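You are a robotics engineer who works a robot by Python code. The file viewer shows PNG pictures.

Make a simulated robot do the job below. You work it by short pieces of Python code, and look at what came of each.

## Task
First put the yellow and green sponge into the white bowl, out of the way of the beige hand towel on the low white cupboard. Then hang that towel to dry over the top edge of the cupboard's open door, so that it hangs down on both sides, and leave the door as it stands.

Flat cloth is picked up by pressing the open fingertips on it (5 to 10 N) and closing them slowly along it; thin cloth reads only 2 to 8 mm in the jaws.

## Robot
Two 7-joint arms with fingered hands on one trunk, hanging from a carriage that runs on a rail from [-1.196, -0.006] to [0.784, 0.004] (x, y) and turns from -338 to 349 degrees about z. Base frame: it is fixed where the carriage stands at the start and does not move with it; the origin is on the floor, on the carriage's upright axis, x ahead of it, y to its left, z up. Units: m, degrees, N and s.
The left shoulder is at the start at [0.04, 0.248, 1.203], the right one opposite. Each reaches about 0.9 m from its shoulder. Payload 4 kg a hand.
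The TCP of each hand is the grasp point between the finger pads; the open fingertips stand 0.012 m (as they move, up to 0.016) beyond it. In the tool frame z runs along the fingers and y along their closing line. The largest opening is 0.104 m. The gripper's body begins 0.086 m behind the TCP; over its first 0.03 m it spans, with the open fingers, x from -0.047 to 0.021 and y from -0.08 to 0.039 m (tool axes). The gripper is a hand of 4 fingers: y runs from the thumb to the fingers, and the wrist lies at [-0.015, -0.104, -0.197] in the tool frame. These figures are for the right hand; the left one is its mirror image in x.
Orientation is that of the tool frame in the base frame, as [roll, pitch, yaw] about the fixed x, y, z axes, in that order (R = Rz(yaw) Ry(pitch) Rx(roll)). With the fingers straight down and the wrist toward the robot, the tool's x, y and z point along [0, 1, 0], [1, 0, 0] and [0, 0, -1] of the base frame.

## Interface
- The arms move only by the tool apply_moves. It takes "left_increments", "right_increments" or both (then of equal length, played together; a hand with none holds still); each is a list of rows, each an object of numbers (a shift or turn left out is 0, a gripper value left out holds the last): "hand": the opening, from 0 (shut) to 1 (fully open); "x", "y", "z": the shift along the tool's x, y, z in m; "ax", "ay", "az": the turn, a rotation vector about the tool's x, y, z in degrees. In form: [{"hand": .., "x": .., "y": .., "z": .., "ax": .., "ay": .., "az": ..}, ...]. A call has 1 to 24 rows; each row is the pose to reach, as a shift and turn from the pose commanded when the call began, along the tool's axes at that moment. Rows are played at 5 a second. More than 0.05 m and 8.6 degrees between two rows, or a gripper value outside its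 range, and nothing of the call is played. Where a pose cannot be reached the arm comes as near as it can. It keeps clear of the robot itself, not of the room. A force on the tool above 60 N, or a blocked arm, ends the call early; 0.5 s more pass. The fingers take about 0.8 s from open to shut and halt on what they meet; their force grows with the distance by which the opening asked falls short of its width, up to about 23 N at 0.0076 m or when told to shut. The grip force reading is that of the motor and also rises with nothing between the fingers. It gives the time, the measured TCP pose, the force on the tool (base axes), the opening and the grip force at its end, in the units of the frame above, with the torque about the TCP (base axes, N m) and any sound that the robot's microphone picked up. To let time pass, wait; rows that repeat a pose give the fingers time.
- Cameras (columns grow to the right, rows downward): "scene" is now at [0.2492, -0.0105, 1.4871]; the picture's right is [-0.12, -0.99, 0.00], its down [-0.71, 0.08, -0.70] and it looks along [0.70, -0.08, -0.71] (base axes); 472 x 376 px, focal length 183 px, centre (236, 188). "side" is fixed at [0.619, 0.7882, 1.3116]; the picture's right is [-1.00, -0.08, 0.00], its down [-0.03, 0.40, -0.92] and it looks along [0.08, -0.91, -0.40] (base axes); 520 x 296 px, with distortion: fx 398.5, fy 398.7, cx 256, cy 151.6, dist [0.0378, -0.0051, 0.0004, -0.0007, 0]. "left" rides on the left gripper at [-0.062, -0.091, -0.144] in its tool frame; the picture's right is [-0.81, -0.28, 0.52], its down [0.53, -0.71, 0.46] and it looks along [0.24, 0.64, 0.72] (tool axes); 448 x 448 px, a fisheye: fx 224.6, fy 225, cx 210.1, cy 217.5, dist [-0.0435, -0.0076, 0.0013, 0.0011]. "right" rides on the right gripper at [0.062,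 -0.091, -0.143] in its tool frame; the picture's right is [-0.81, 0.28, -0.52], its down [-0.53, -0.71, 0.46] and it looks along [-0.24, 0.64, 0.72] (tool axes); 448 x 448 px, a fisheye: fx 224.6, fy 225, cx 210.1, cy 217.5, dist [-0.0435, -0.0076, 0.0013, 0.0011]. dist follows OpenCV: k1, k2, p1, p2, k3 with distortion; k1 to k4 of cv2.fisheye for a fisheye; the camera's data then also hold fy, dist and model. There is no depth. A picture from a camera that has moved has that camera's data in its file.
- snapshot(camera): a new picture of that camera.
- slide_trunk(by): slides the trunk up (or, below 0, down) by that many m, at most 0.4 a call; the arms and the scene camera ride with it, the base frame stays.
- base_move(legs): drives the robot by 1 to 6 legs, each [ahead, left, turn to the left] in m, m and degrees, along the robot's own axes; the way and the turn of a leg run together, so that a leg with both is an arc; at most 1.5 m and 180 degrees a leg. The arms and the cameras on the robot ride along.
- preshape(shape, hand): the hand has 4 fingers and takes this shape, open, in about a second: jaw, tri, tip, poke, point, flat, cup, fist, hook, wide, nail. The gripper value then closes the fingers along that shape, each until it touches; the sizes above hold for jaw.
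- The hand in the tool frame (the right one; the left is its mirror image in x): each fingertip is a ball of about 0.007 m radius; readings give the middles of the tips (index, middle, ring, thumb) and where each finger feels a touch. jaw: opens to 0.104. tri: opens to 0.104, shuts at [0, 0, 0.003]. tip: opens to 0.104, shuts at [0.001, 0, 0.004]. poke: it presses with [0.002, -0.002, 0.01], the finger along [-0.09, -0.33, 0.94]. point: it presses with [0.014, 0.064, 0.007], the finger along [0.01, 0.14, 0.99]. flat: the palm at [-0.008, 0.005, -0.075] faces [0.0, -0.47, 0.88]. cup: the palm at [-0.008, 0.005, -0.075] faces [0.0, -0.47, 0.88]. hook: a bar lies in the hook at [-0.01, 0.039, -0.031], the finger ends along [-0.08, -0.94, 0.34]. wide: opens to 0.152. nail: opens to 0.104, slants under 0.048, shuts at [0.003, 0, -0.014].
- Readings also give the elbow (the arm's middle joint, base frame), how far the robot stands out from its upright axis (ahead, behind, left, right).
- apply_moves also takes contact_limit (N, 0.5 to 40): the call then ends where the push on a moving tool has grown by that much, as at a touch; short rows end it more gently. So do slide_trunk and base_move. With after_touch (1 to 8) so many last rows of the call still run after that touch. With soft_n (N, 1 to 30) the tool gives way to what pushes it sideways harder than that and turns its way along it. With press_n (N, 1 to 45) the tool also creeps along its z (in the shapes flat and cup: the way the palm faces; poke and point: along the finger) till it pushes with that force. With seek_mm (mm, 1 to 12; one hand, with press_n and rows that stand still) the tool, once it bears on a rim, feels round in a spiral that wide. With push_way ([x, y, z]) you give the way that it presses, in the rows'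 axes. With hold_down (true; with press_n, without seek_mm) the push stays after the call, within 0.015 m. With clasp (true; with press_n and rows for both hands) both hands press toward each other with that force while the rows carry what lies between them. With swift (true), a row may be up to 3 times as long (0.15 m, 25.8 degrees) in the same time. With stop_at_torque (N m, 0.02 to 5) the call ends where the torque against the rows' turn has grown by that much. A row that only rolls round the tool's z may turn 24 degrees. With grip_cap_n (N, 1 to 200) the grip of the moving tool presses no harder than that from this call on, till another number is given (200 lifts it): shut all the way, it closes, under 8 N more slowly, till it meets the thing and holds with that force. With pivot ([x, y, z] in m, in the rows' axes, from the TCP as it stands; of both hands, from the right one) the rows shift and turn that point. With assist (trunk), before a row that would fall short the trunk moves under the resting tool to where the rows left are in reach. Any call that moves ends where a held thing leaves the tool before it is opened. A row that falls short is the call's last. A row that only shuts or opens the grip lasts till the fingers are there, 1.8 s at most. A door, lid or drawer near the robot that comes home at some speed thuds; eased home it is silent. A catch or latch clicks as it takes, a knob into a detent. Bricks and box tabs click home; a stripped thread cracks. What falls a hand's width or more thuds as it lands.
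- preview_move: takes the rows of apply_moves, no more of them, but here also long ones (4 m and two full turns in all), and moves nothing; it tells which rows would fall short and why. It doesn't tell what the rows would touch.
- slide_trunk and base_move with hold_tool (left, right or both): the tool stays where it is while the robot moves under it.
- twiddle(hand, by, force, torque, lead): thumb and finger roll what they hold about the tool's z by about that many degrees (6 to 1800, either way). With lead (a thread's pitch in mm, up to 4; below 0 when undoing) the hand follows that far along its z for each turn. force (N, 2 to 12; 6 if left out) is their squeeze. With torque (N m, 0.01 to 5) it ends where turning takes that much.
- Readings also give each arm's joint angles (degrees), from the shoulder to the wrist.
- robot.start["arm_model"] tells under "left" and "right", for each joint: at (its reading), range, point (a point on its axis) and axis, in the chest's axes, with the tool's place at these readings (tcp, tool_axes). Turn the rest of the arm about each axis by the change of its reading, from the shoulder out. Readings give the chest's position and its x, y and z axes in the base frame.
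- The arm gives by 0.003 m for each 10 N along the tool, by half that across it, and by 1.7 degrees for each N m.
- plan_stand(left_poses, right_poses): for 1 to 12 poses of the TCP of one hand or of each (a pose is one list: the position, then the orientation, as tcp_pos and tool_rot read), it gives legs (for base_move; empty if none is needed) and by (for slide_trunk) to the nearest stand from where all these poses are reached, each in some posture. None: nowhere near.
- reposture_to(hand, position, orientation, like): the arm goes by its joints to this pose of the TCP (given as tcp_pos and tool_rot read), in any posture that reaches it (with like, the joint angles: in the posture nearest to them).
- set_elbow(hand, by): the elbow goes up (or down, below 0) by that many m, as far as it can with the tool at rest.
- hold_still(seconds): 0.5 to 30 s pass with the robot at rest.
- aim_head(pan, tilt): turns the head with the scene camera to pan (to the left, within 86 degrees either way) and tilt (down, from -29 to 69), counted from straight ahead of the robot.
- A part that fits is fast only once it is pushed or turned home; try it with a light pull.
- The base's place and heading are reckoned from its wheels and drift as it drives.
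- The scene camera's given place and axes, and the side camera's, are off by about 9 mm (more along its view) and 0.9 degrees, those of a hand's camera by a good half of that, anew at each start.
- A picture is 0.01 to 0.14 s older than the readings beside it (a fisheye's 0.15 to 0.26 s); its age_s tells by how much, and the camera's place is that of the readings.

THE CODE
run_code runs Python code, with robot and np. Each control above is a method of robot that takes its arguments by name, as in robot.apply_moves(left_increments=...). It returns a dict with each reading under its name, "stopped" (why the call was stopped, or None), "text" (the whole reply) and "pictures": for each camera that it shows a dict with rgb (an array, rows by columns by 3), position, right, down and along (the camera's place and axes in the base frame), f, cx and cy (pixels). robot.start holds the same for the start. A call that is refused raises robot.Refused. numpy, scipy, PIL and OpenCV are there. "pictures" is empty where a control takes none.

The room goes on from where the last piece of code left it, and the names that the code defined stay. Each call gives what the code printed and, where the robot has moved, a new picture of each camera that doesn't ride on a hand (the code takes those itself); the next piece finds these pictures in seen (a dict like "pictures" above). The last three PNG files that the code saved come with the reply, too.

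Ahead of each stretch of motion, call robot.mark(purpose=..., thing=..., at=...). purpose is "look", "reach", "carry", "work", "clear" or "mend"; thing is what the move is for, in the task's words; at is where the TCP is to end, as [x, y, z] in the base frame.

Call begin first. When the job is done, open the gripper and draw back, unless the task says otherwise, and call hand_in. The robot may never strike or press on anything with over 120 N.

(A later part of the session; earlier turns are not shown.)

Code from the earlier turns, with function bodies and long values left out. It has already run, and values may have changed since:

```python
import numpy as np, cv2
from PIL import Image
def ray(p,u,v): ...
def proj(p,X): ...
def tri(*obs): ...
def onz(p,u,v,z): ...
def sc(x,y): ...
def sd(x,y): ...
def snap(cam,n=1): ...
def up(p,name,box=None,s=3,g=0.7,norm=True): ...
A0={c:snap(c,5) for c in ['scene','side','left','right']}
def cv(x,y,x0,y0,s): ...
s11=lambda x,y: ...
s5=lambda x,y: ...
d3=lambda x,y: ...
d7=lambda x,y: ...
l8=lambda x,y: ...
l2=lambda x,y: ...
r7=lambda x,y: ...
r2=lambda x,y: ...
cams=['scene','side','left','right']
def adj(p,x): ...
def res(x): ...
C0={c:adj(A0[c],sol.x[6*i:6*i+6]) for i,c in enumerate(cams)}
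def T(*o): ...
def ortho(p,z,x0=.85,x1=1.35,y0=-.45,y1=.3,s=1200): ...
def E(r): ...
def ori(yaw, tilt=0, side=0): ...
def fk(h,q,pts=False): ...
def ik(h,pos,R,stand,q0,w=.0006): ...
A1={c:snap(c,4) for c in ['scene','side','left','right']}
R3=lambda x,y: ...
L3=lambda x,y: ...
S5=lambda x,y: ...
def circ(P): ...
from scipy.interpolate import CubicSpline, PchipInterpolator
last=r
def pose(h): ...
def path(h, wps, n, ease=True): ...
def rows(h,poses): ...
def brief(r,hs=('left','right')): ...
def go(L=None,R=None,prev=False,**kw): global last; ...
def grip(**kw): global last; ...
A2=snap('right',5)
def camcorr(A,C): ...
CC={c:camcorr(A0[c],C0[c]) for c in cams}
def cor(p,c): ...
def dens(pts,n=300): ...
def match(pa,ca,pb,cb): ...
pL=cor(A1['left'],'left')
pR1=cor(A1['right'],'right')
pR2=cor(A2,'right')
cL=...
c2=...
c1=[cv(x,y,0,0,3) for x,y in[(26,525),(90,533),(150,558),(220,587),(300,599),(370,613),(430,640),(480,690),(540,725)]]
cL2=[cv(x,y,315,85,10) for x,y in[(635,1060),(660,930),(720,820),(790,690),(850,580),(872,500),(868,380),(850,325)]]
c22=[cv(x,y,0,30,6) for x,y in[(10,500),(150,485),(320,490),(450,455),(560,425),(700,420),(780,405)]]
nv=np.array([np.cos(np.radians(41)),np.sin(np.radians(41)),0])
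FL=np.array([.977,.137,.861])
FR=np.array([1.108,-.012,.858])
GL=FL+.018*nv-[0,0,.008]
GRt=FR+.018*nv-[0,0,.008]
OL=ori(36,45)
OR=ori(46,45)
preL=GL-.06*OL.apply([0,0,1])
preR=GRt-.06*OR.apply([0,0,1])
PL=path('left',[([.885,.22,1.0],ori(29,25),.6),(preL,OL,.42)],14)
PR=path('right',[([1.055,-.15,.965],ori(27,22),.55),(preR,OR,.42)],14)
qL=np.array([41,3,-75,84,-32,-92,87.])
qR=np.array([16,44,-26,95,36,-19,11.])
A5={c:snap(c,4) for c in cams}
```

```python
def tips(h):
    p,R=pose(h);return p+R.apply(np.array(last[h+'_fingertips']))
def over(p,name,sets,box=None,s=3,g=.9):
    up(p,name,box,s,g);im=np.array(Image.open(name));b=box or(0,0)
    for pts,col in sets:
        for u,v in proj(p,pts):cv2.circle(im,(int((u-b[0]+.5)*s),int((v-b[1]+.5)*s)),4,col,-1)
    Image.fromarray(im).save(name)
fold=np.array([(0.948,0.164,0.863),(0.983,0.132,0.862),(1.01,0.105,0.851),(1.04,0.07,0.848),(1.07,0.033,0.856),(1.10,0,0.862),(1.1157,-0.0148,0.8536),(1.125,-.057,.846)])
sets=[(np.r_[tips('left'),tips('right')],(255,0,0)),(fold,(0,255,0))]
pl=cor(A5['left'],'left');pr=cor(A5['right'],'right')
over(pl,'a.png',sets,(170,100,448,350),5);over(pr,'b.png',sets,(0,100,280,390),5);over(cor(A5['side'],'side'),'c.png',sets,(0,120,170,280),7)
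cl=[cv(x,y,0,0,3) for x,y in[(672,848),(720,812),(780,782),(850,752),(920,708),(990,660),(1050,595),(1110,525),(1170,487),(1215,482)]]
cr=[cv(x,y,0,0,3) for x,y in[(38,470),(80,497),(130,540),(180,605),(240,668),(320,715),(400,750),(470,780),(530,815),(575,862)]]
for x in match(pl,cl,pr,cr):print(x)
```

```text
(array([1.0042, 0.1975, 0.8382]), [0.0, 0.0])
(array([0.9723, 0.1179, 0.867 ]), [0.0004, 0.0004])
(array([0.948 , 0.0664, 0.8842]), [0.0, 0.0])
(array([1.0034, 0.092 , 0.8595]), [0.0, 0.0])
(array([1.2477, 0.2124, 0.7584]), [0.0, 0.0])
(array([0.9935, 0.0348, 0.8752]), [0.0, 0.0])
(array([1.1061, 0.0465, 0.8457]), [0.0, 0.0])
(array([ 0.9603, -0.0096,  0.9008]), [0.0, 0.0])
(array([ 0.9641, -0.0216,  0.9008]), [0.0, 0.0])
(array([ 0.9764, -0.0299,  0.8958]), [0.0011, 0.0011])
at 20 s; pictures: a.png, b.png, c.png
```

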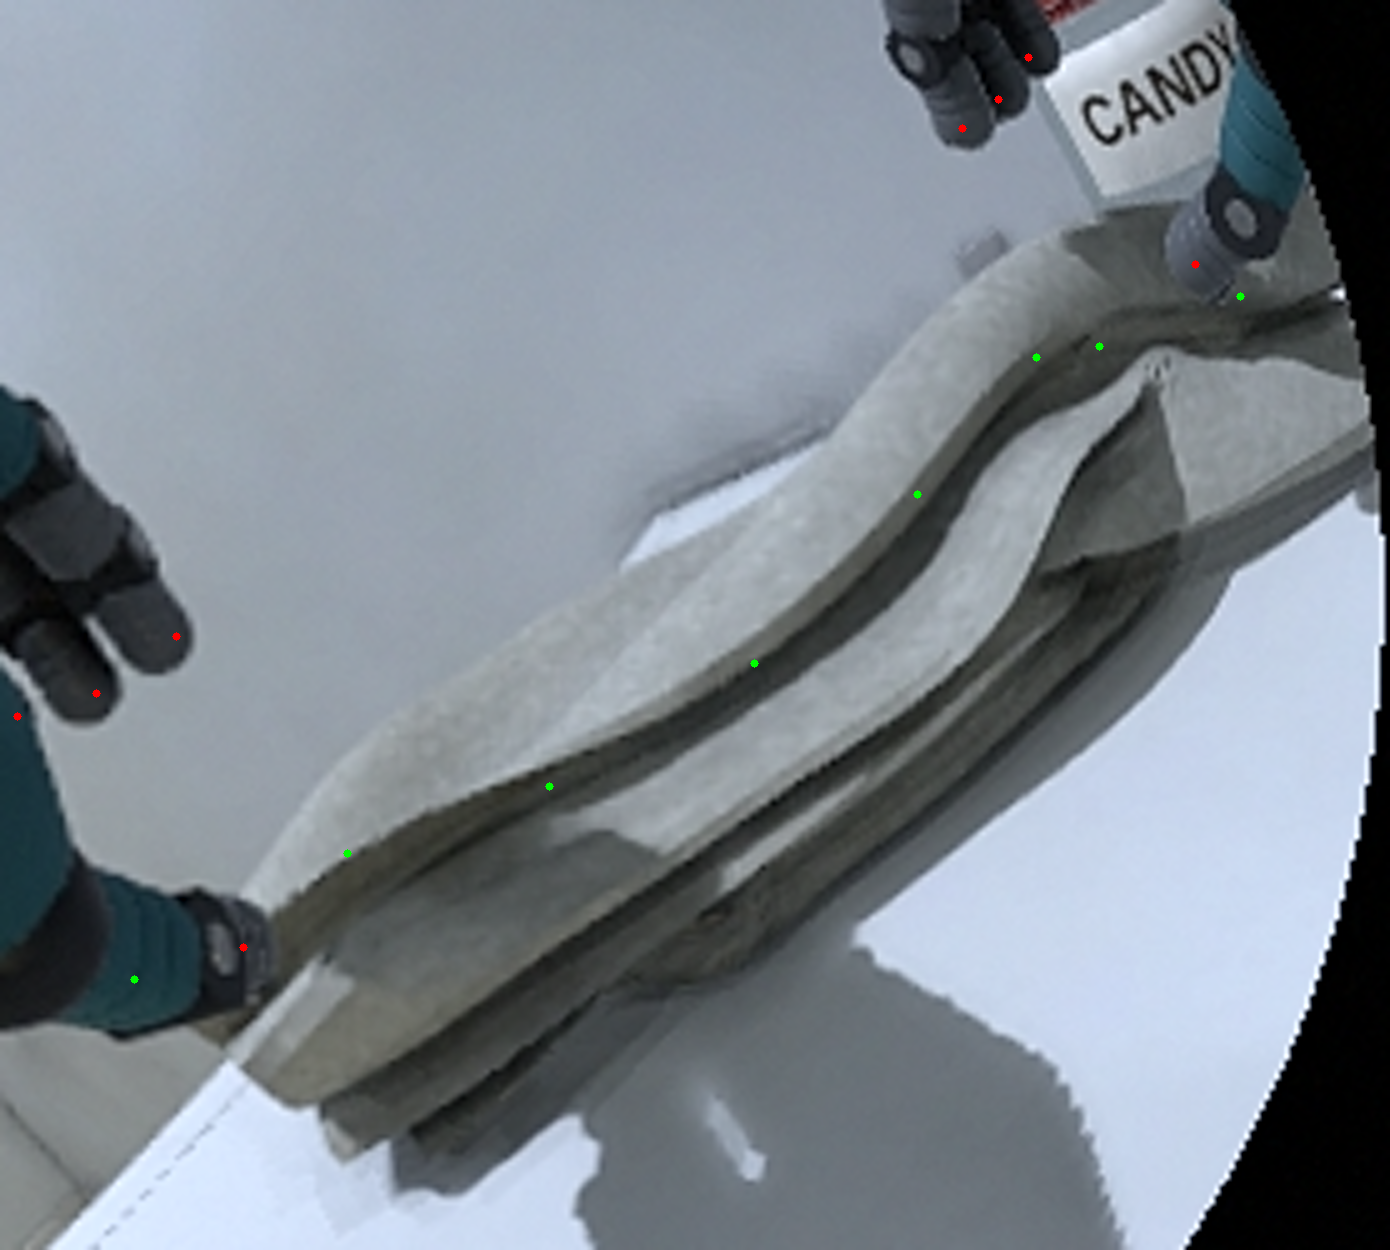

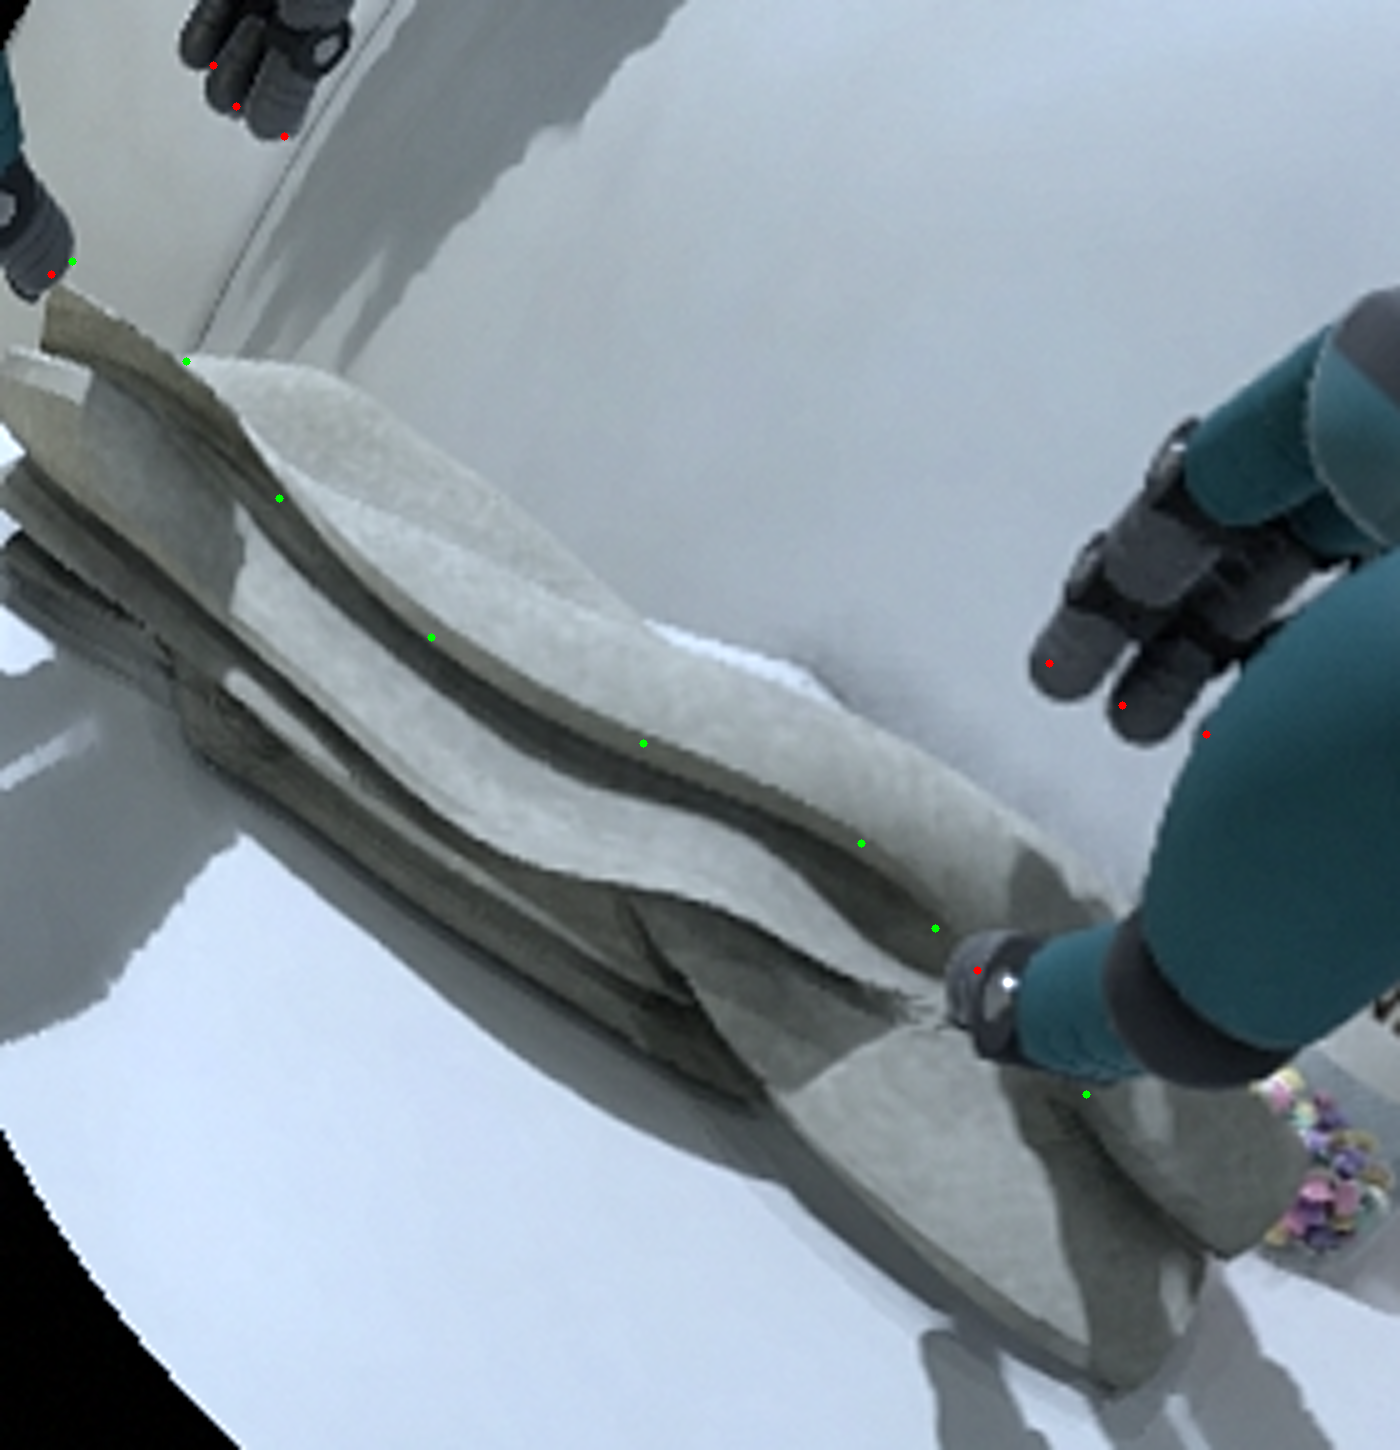

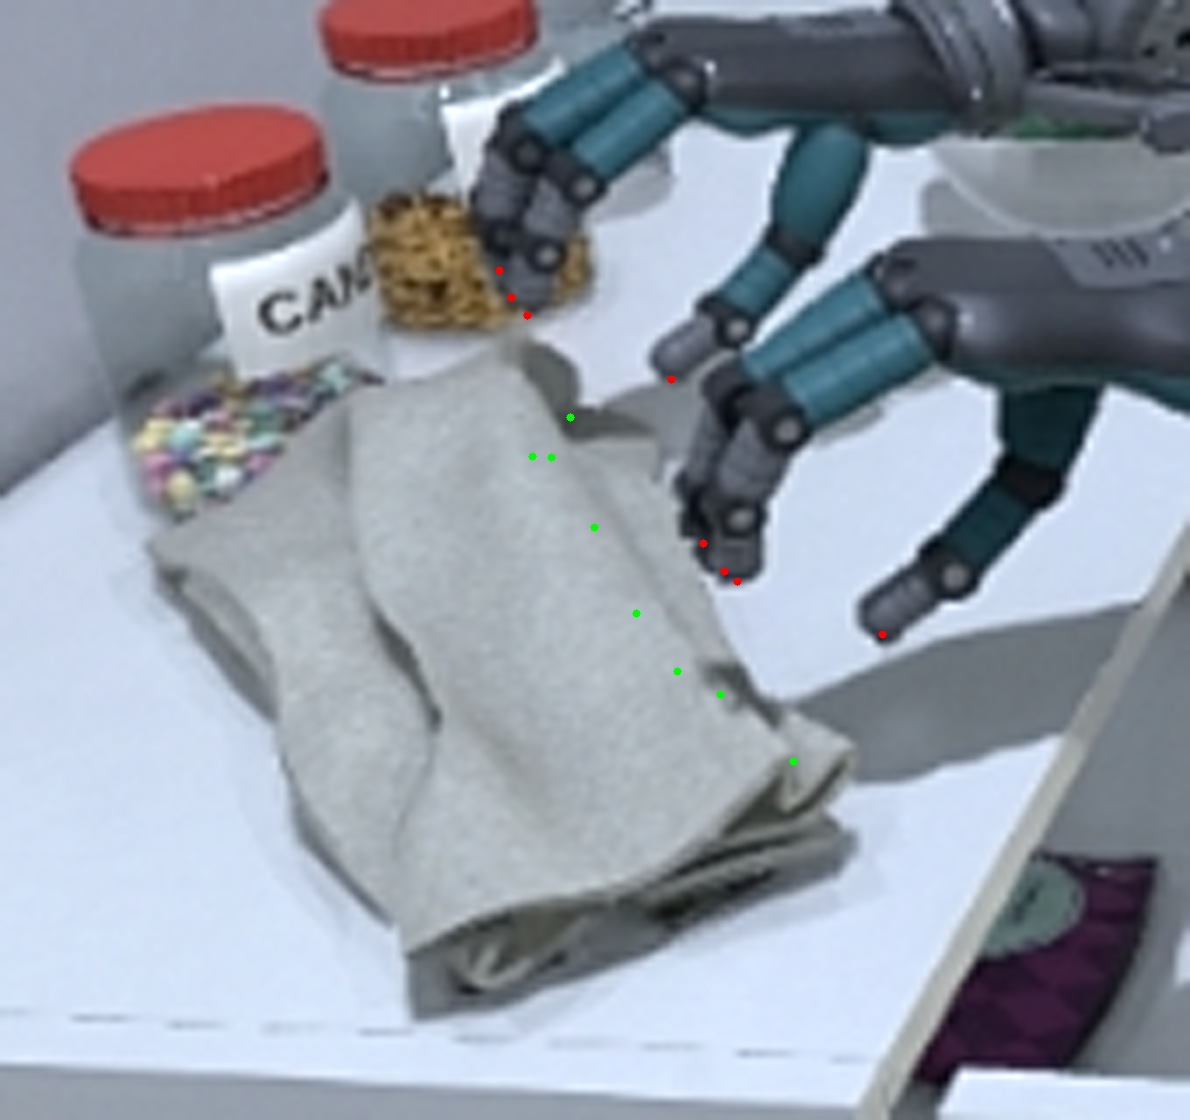

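```python
GL=FL+.021*nv-[0,0,.008];GRt=FR+.021*nv-[0,0,.005]
go(path('left',[(GL,OL,.42)],6),path('right',[(GRt,OR,.42)],6))
A6={c:snap(c,2) for c in ['left','right','side']}
up(A6['left'],'a.png',(120,100,448,380),4,.8);up(A6['right'],'b.png',(0,100,330,390),4,.8);up(A6['side'],'c.png',(0,130,190,290),7,1)
```

```text
t 21.5 stopped None
   left_tcp_pos: [0.994, 0.1495, 0.854]
   left_tool_rot: [135.0, 0.3, 125.9]
   left_ft_force: [-0.1, -0.9, 1.4]
   left_finger_gap: 0.043
   left_grip_force: 0.0
   left_fingertips: [[-0.0064, 0.0295, 0.0044], [0.0114, 0.0278, 0.0034], [0.0267, 0.0305, -0.0001], [-0.0002, -0.0294, 0.003]]
   left_joint angles: [43.1, 1.6, -82.1, 78.3, -39.0, -89.7, 94.6]
   left_elbow: [0.5902, 0.3091, 0.9677]
   right_tcp_pos: [1.1256, -0.0004, 0.8512]
   right_tool_rot: [135.2, -0.2, 135.9]
   right_ft_force: [-0.3, -0.8, 1.2]
   right_finger_gap: 0.0437
   right_grip_force: 0.0
   right_fingertips: [[0.0052, 0.0283, 0.0044], [-0.0106, 0.0286, 0.0038], [-0.0267, 0.0298, -0.0005], [-0.0002, -0.0303, 0.003]]
   right_joint angles: [21.1, 48.2, -39.2, 89.2, 33.7, 1.6, 17.4]
   right_elbow: [0.7298, -0.3927, 0.9966]
   left joints allow a turn about the tool's z of: [240.0, -40.0]
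   right joints allow a turn about the tool's z of: [50.0, -280.0]
   robot x, y, heading: [0.4235, 0.0026, 20.6]
   chest position: [0.4235, 0.0, 1.2024]
at 22 s; pictures: scene, side, a.png, b.png, c.png
```

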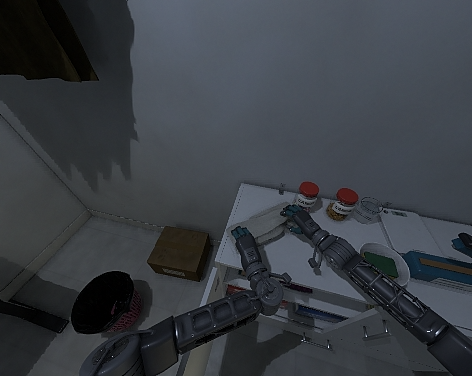

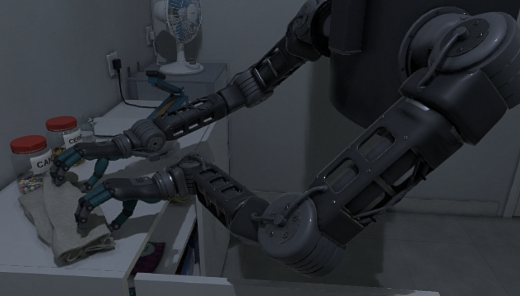

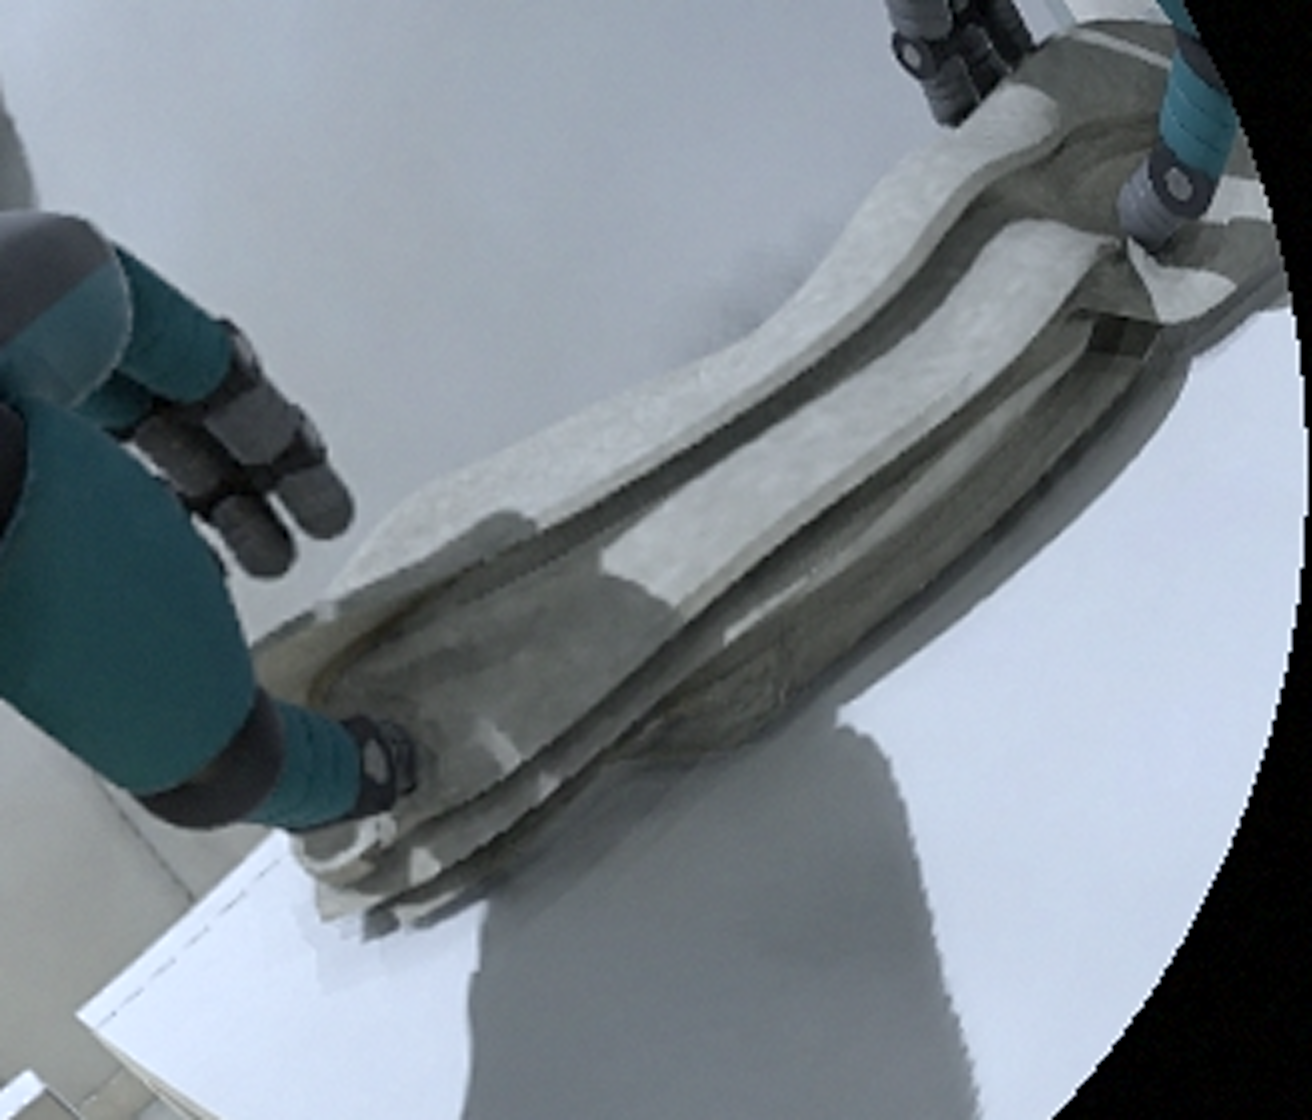

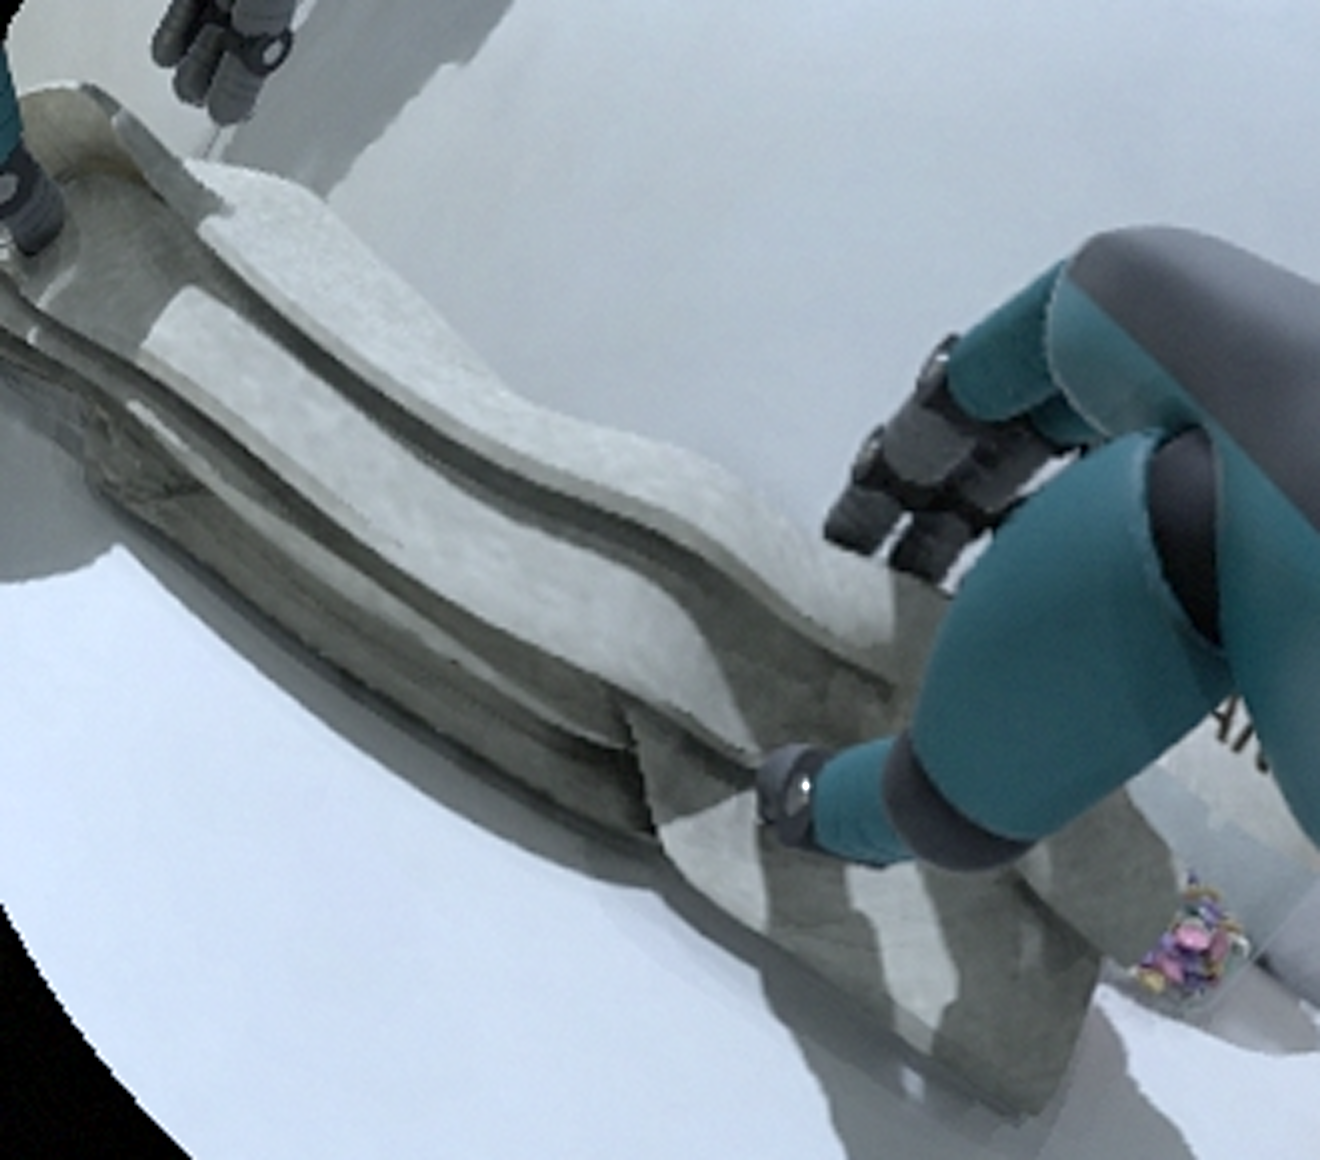

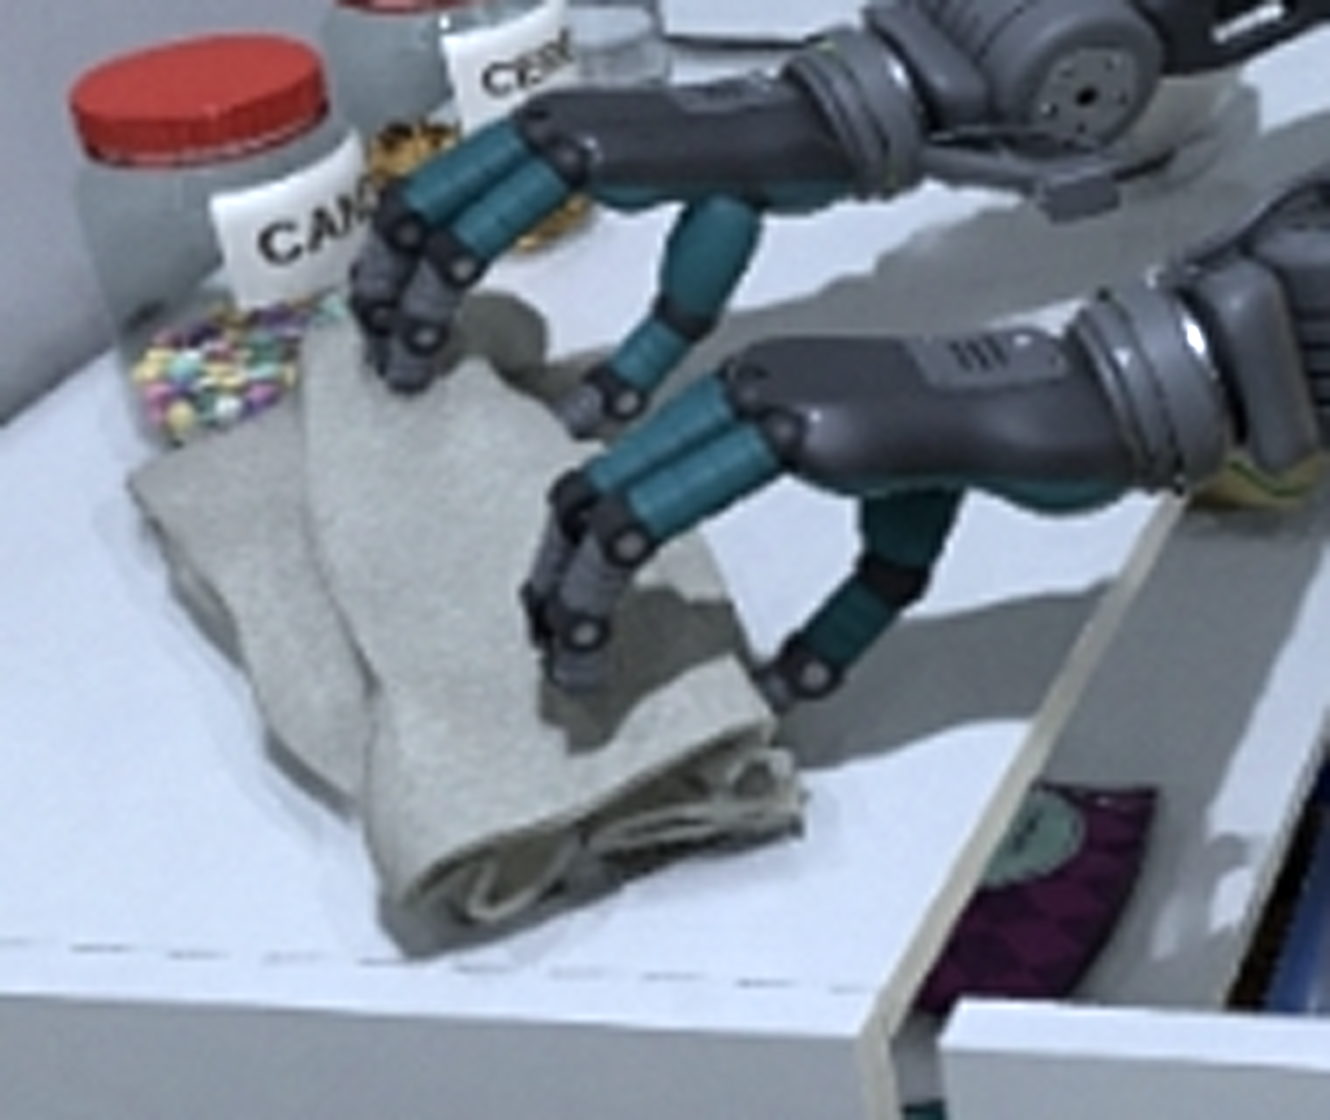

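```python
pl=cor(A6['left'],'left');pr=cor(A6['right'],'right');ps=cor(A6['side'],'side')
ps['cy']=ps['cy']-1.8
cl=[cv(x,y,120,100,4) for x,y in[(255,655),(330,612),(420,575),(530,535),(650,470),(760,395),(870,305),(960,200),(1050,140),(1130,120)]]
cr=[cv(x,y,0,100,4) for x,y in[(85,88),(130,150),(200,235),(300,330),(420,425),(560,490),(680,540),(780,615),(880,680)]]
cs=[cv(x,y,0,130,7) for x,y in[(772,725),(738,660),(690,600),(640,540),(590,480),(545,430),(500,385),(475,350)]]
for nm,p_,c_ in(('l',pl,cl),('r',pr,cr)):
    for X,e in match(p_,c_,ps,cs):
        print(nm,X,e,'n',round((X-GL)@nv,3),'s',round((X-GL)@[.656,-.755,0],3))
sets=[(np.r_[tips('left'),tips('right')],(255,0,0)),(np.array([pose('left')[0],pose('right')[0]]),(0,255,0))]
over(pl,'a.png',sets,(120,100,448,380),4);over(pr,'b.png',sets,(0,100,330,390),4);over(ps,'c.png',sets,(0,130,190,290),7)
```

```text
l [0.972  0.1493 0.8606] [0.0, 0.0] n -0.017 s -0.013
l [0.983  0.1372 0.8599] [0.0, 0.0] n -0.016 s 0.004
l [0.9942 0.124  0.857 ] [0.0001, 0.0001] n -0.017 s 0.021
l [1.0067 0.1084 0.8526] [0.0001, 0.0001] n -0.017 s 0.041
l [1.0226 0.0907 0.8504] [0.0001, 0.0001] n -0.017 s 0.065
l [1.0398 0.0728 0.8501] [0.0001, 0.0001] n -0.016 s 0.09
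l [1.0608 0.0517 0.8512] [0.0, 0.0] n -0.014 s 0.119
l [1.0874 0.0283 0.8562] [0.0001, 0.0001] n -0.009 s 0.154
l [1.114  0.0021 0.8541] [0.0, 0.0] n -0.006 s 0.192
l [ 1.1339 -0.0229  0.8459] [0.0, 0.0] n -0.007 s 0.224
r [0.9711 0.1506 0.8611] [0.0, 0.0] n -0.017 s -0.014
r [0.989  0.1292 0.8568] [0.0, 0.0] n -0.017 s 0.014
r [1.0101 0.1046 0.852 ] [0.0, 0.0] n -0.017 s 0.046
r [1.0325 0.0798 0.8491] [0.0, 0.0] n -0.017 s 0.08
r [1.0539 0.0567 0.8477] [0.0, 0.0] n -0.016 s 0.111
r [1.0751 0.0374 0.8515] [0.0001, 0.0001] n -0.012 s 0.14
r [1.0931 0.022  0.855 ] [0.0001, 0.0001] n -0.009 s 0.163
r [1.1097 0.005  0.8526] [0.0001, 0.0001] n -0.007 s 0.187
r [ 1.1269 -0.0124  0.8515] [0.0, 0.0] n -0.006 s 0.211
at 22 s; pictures: a.png, b.png, c.png
```

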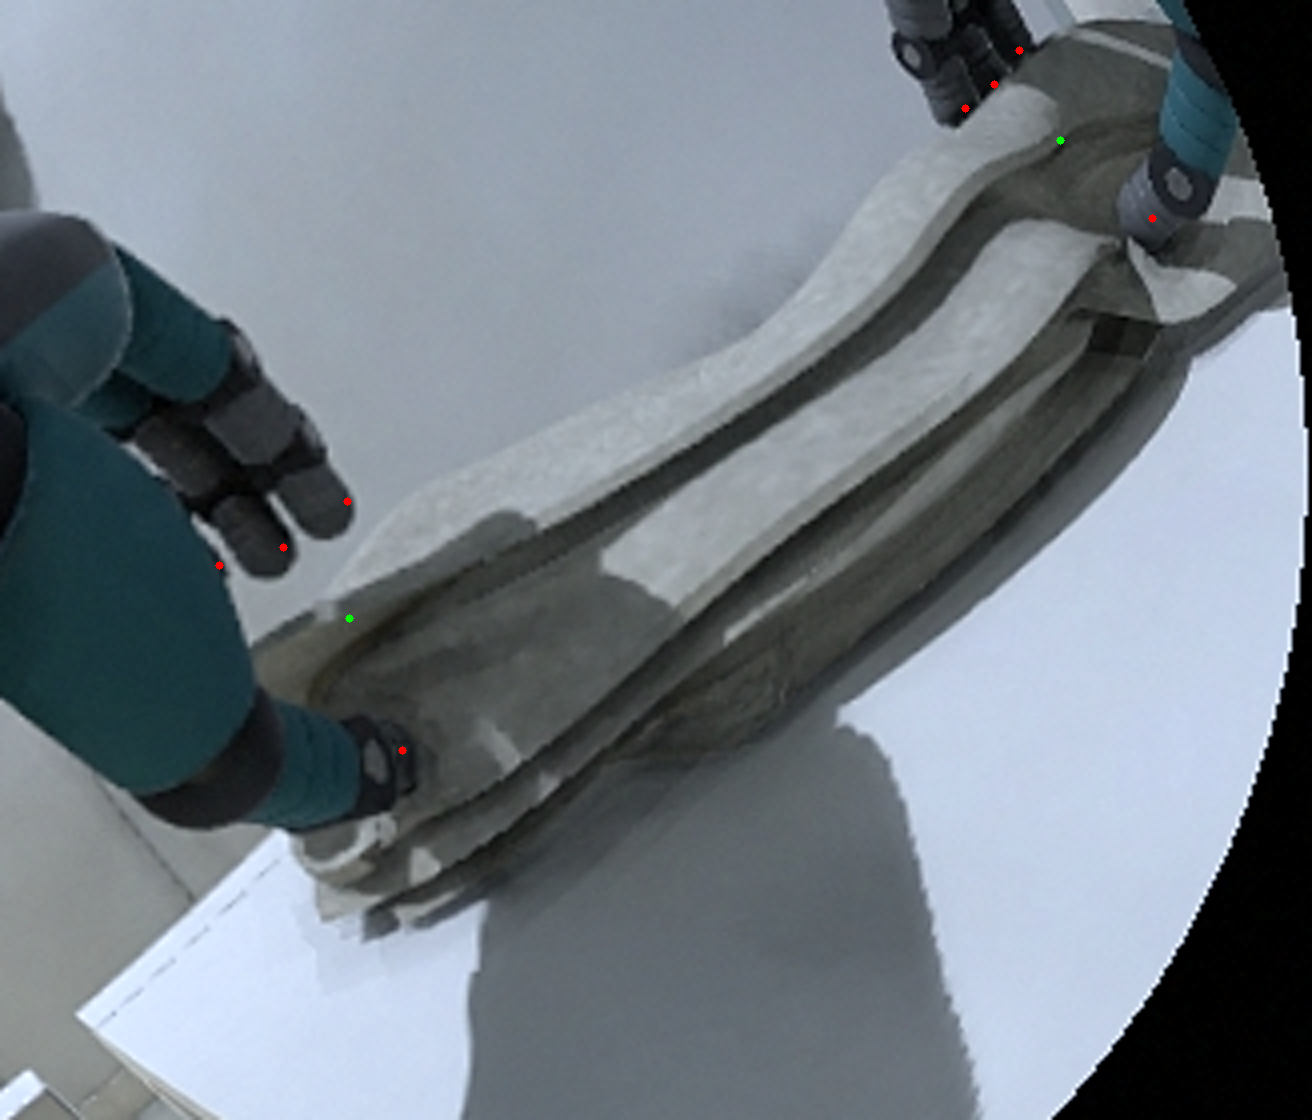

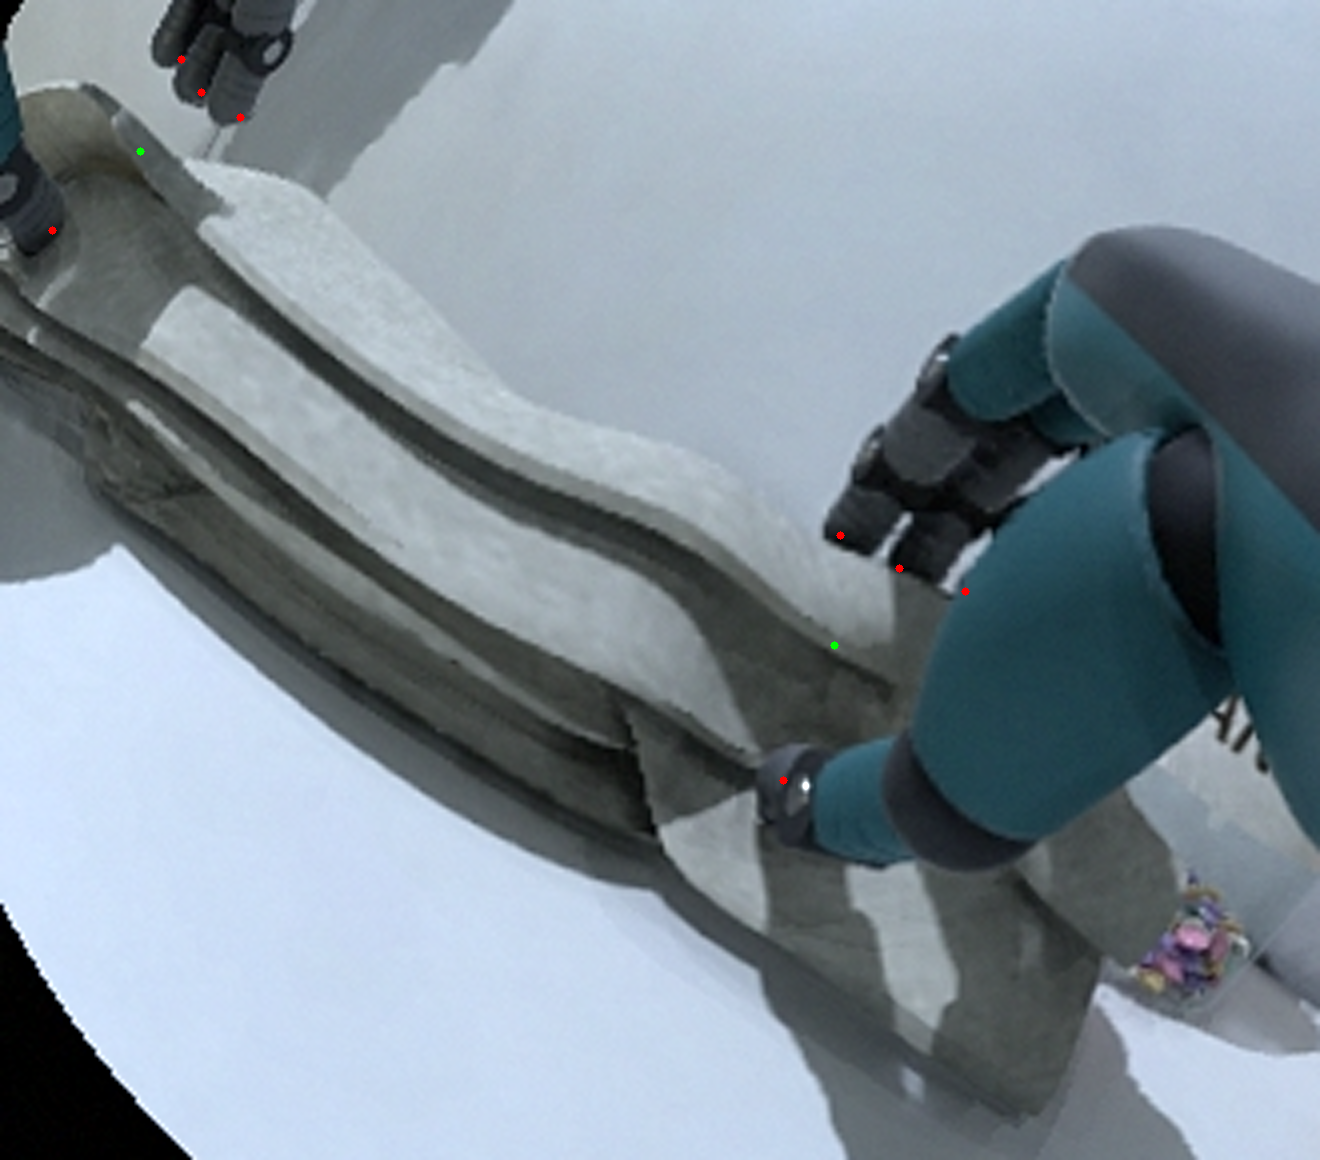

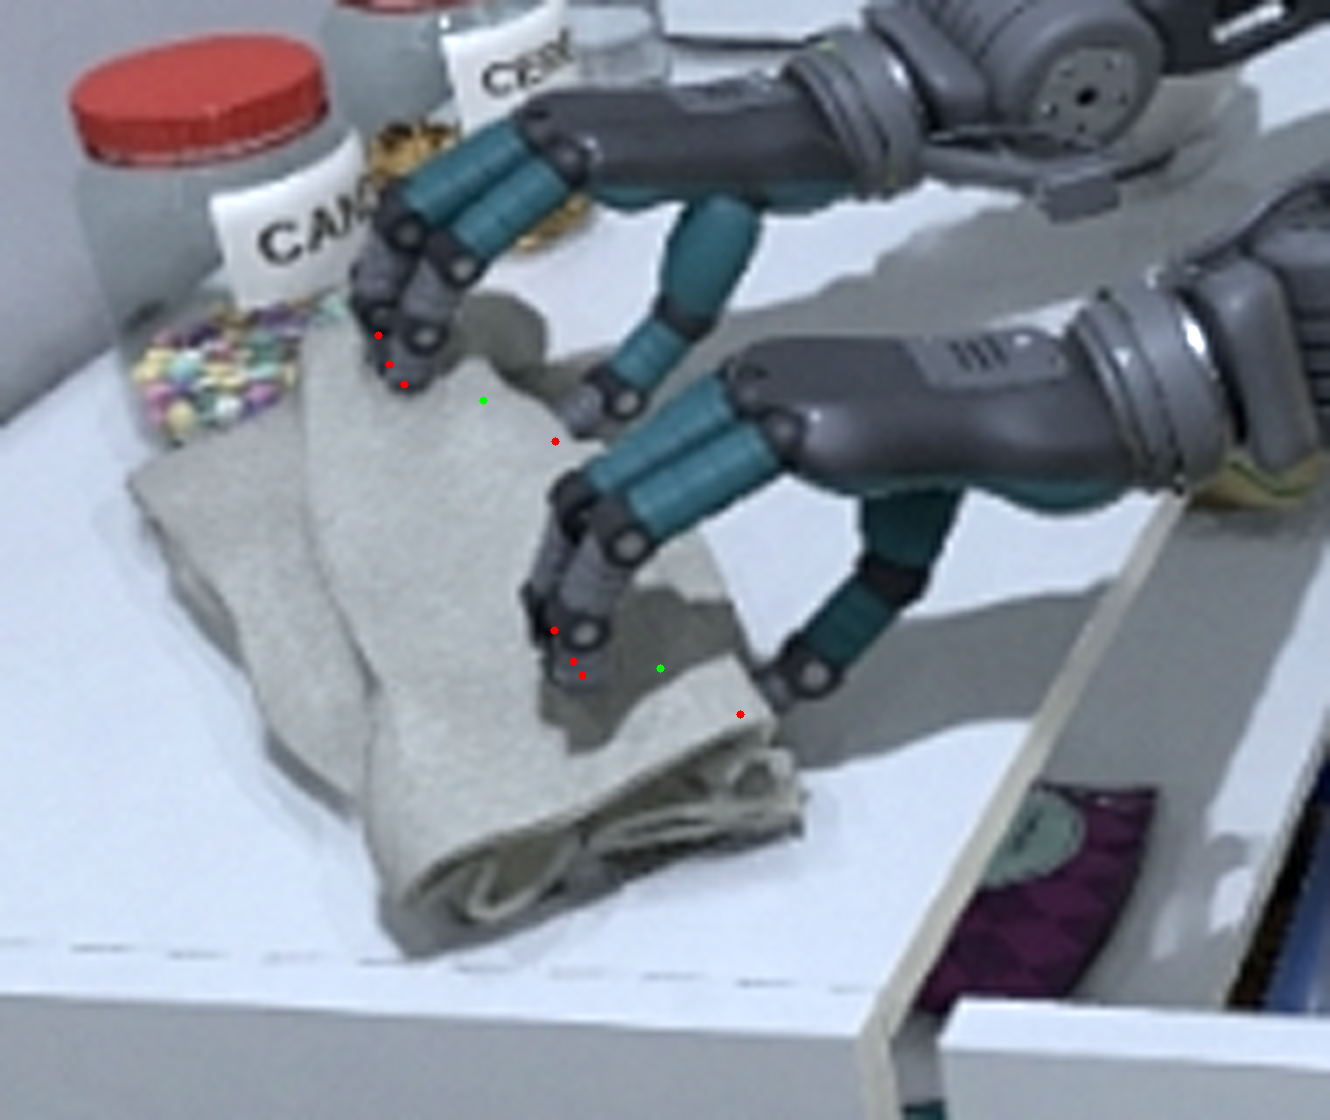

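```python
gs=[.34,.26,.18,.1,0,0,0];fr=[.3,.6,.85,1,1,1,1]
GL2=GL+.003*nv-[0,0,.003];GR2=GRt+.008*nv-[0,0,.008]
go([(GL+(GL2-GL)*f,OL,g) for f,g in zip(fr,gs)],[(GRt+(GR2-GRt)*f,OR,g) for f,g in zip(fr,gs)],grip_cap_n=200)
A7={c:snap(c,2) for c in ['left','right','side']}
up(A7['left'],'a.png',(120,100,448,380),4,.8);up(A7['right'],'b.png',(0,100,330,390),4,.8);up(A7['side'],'c.png',(0,130,190,290),7,1)
```

```text
t 24.0 stopped None
   left_tcp_pos: [0.9934, 0.1549, 0.849]
   left_tool_rot: [135.2, -0.4, 126.0]
   left_ft_force: [0.8, 0.0, 0.6]
   left_mean force: [0.71, -0.29, 0.32]
   left_finger_gap: 0.0082
   left_grip_force: 23.3
   left_fingertips: [[-0.0057, 0.0118, 0.0035], [0.0111, 0.0115, 0.0042], [0.0273, 0.0068, 0.0011], [-0.0024, -0.0058, 0.0004]]
   left_joint angles: [43.1, 1.9, -81.9, 78.0, -38.8, -89.1, 94.3]
   left_elbow: [0.5893, 0.3103, 0.9691]
   right_tcp_pos: [1.1283, 0.0085, 0.8473]
   right_tool_rot: [134.7, 0.1, 136.0]
   right_ft_force: [-0.2, -0.6, 1.5]
   right_mean force: [-0.82, 0.27, 1.06]
   right_finger_gap: 0.0103
   right_grip_force: 22.9
   right_fingertips: [[0.0048, 0.0147, 0.0036], [-0.0107, 0.0121, 0.0026], [-0.0282, 0.0101, 0.0012], [0.0007, -0.0058, 0.0001]]
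   right_joint angles: [22.2, 46.4, -40.0, 87.2, 33.1, 2.3, 16.9]
   right_elbow: [0.7351, -0.3817, 0.9891]
   left joints allow a turn about the tool's z of: [230.0, -40.0]
   right joints allow a turn about the tool's z of: [50.0, -280.0]
   robot x, y, heading: [0.4235, 0.0026, 20.6]
   chest position: [0.4235, 0.0002, 1.2023]
at 26 s; pictures: scene, side, a.png, b.png, c.png
```

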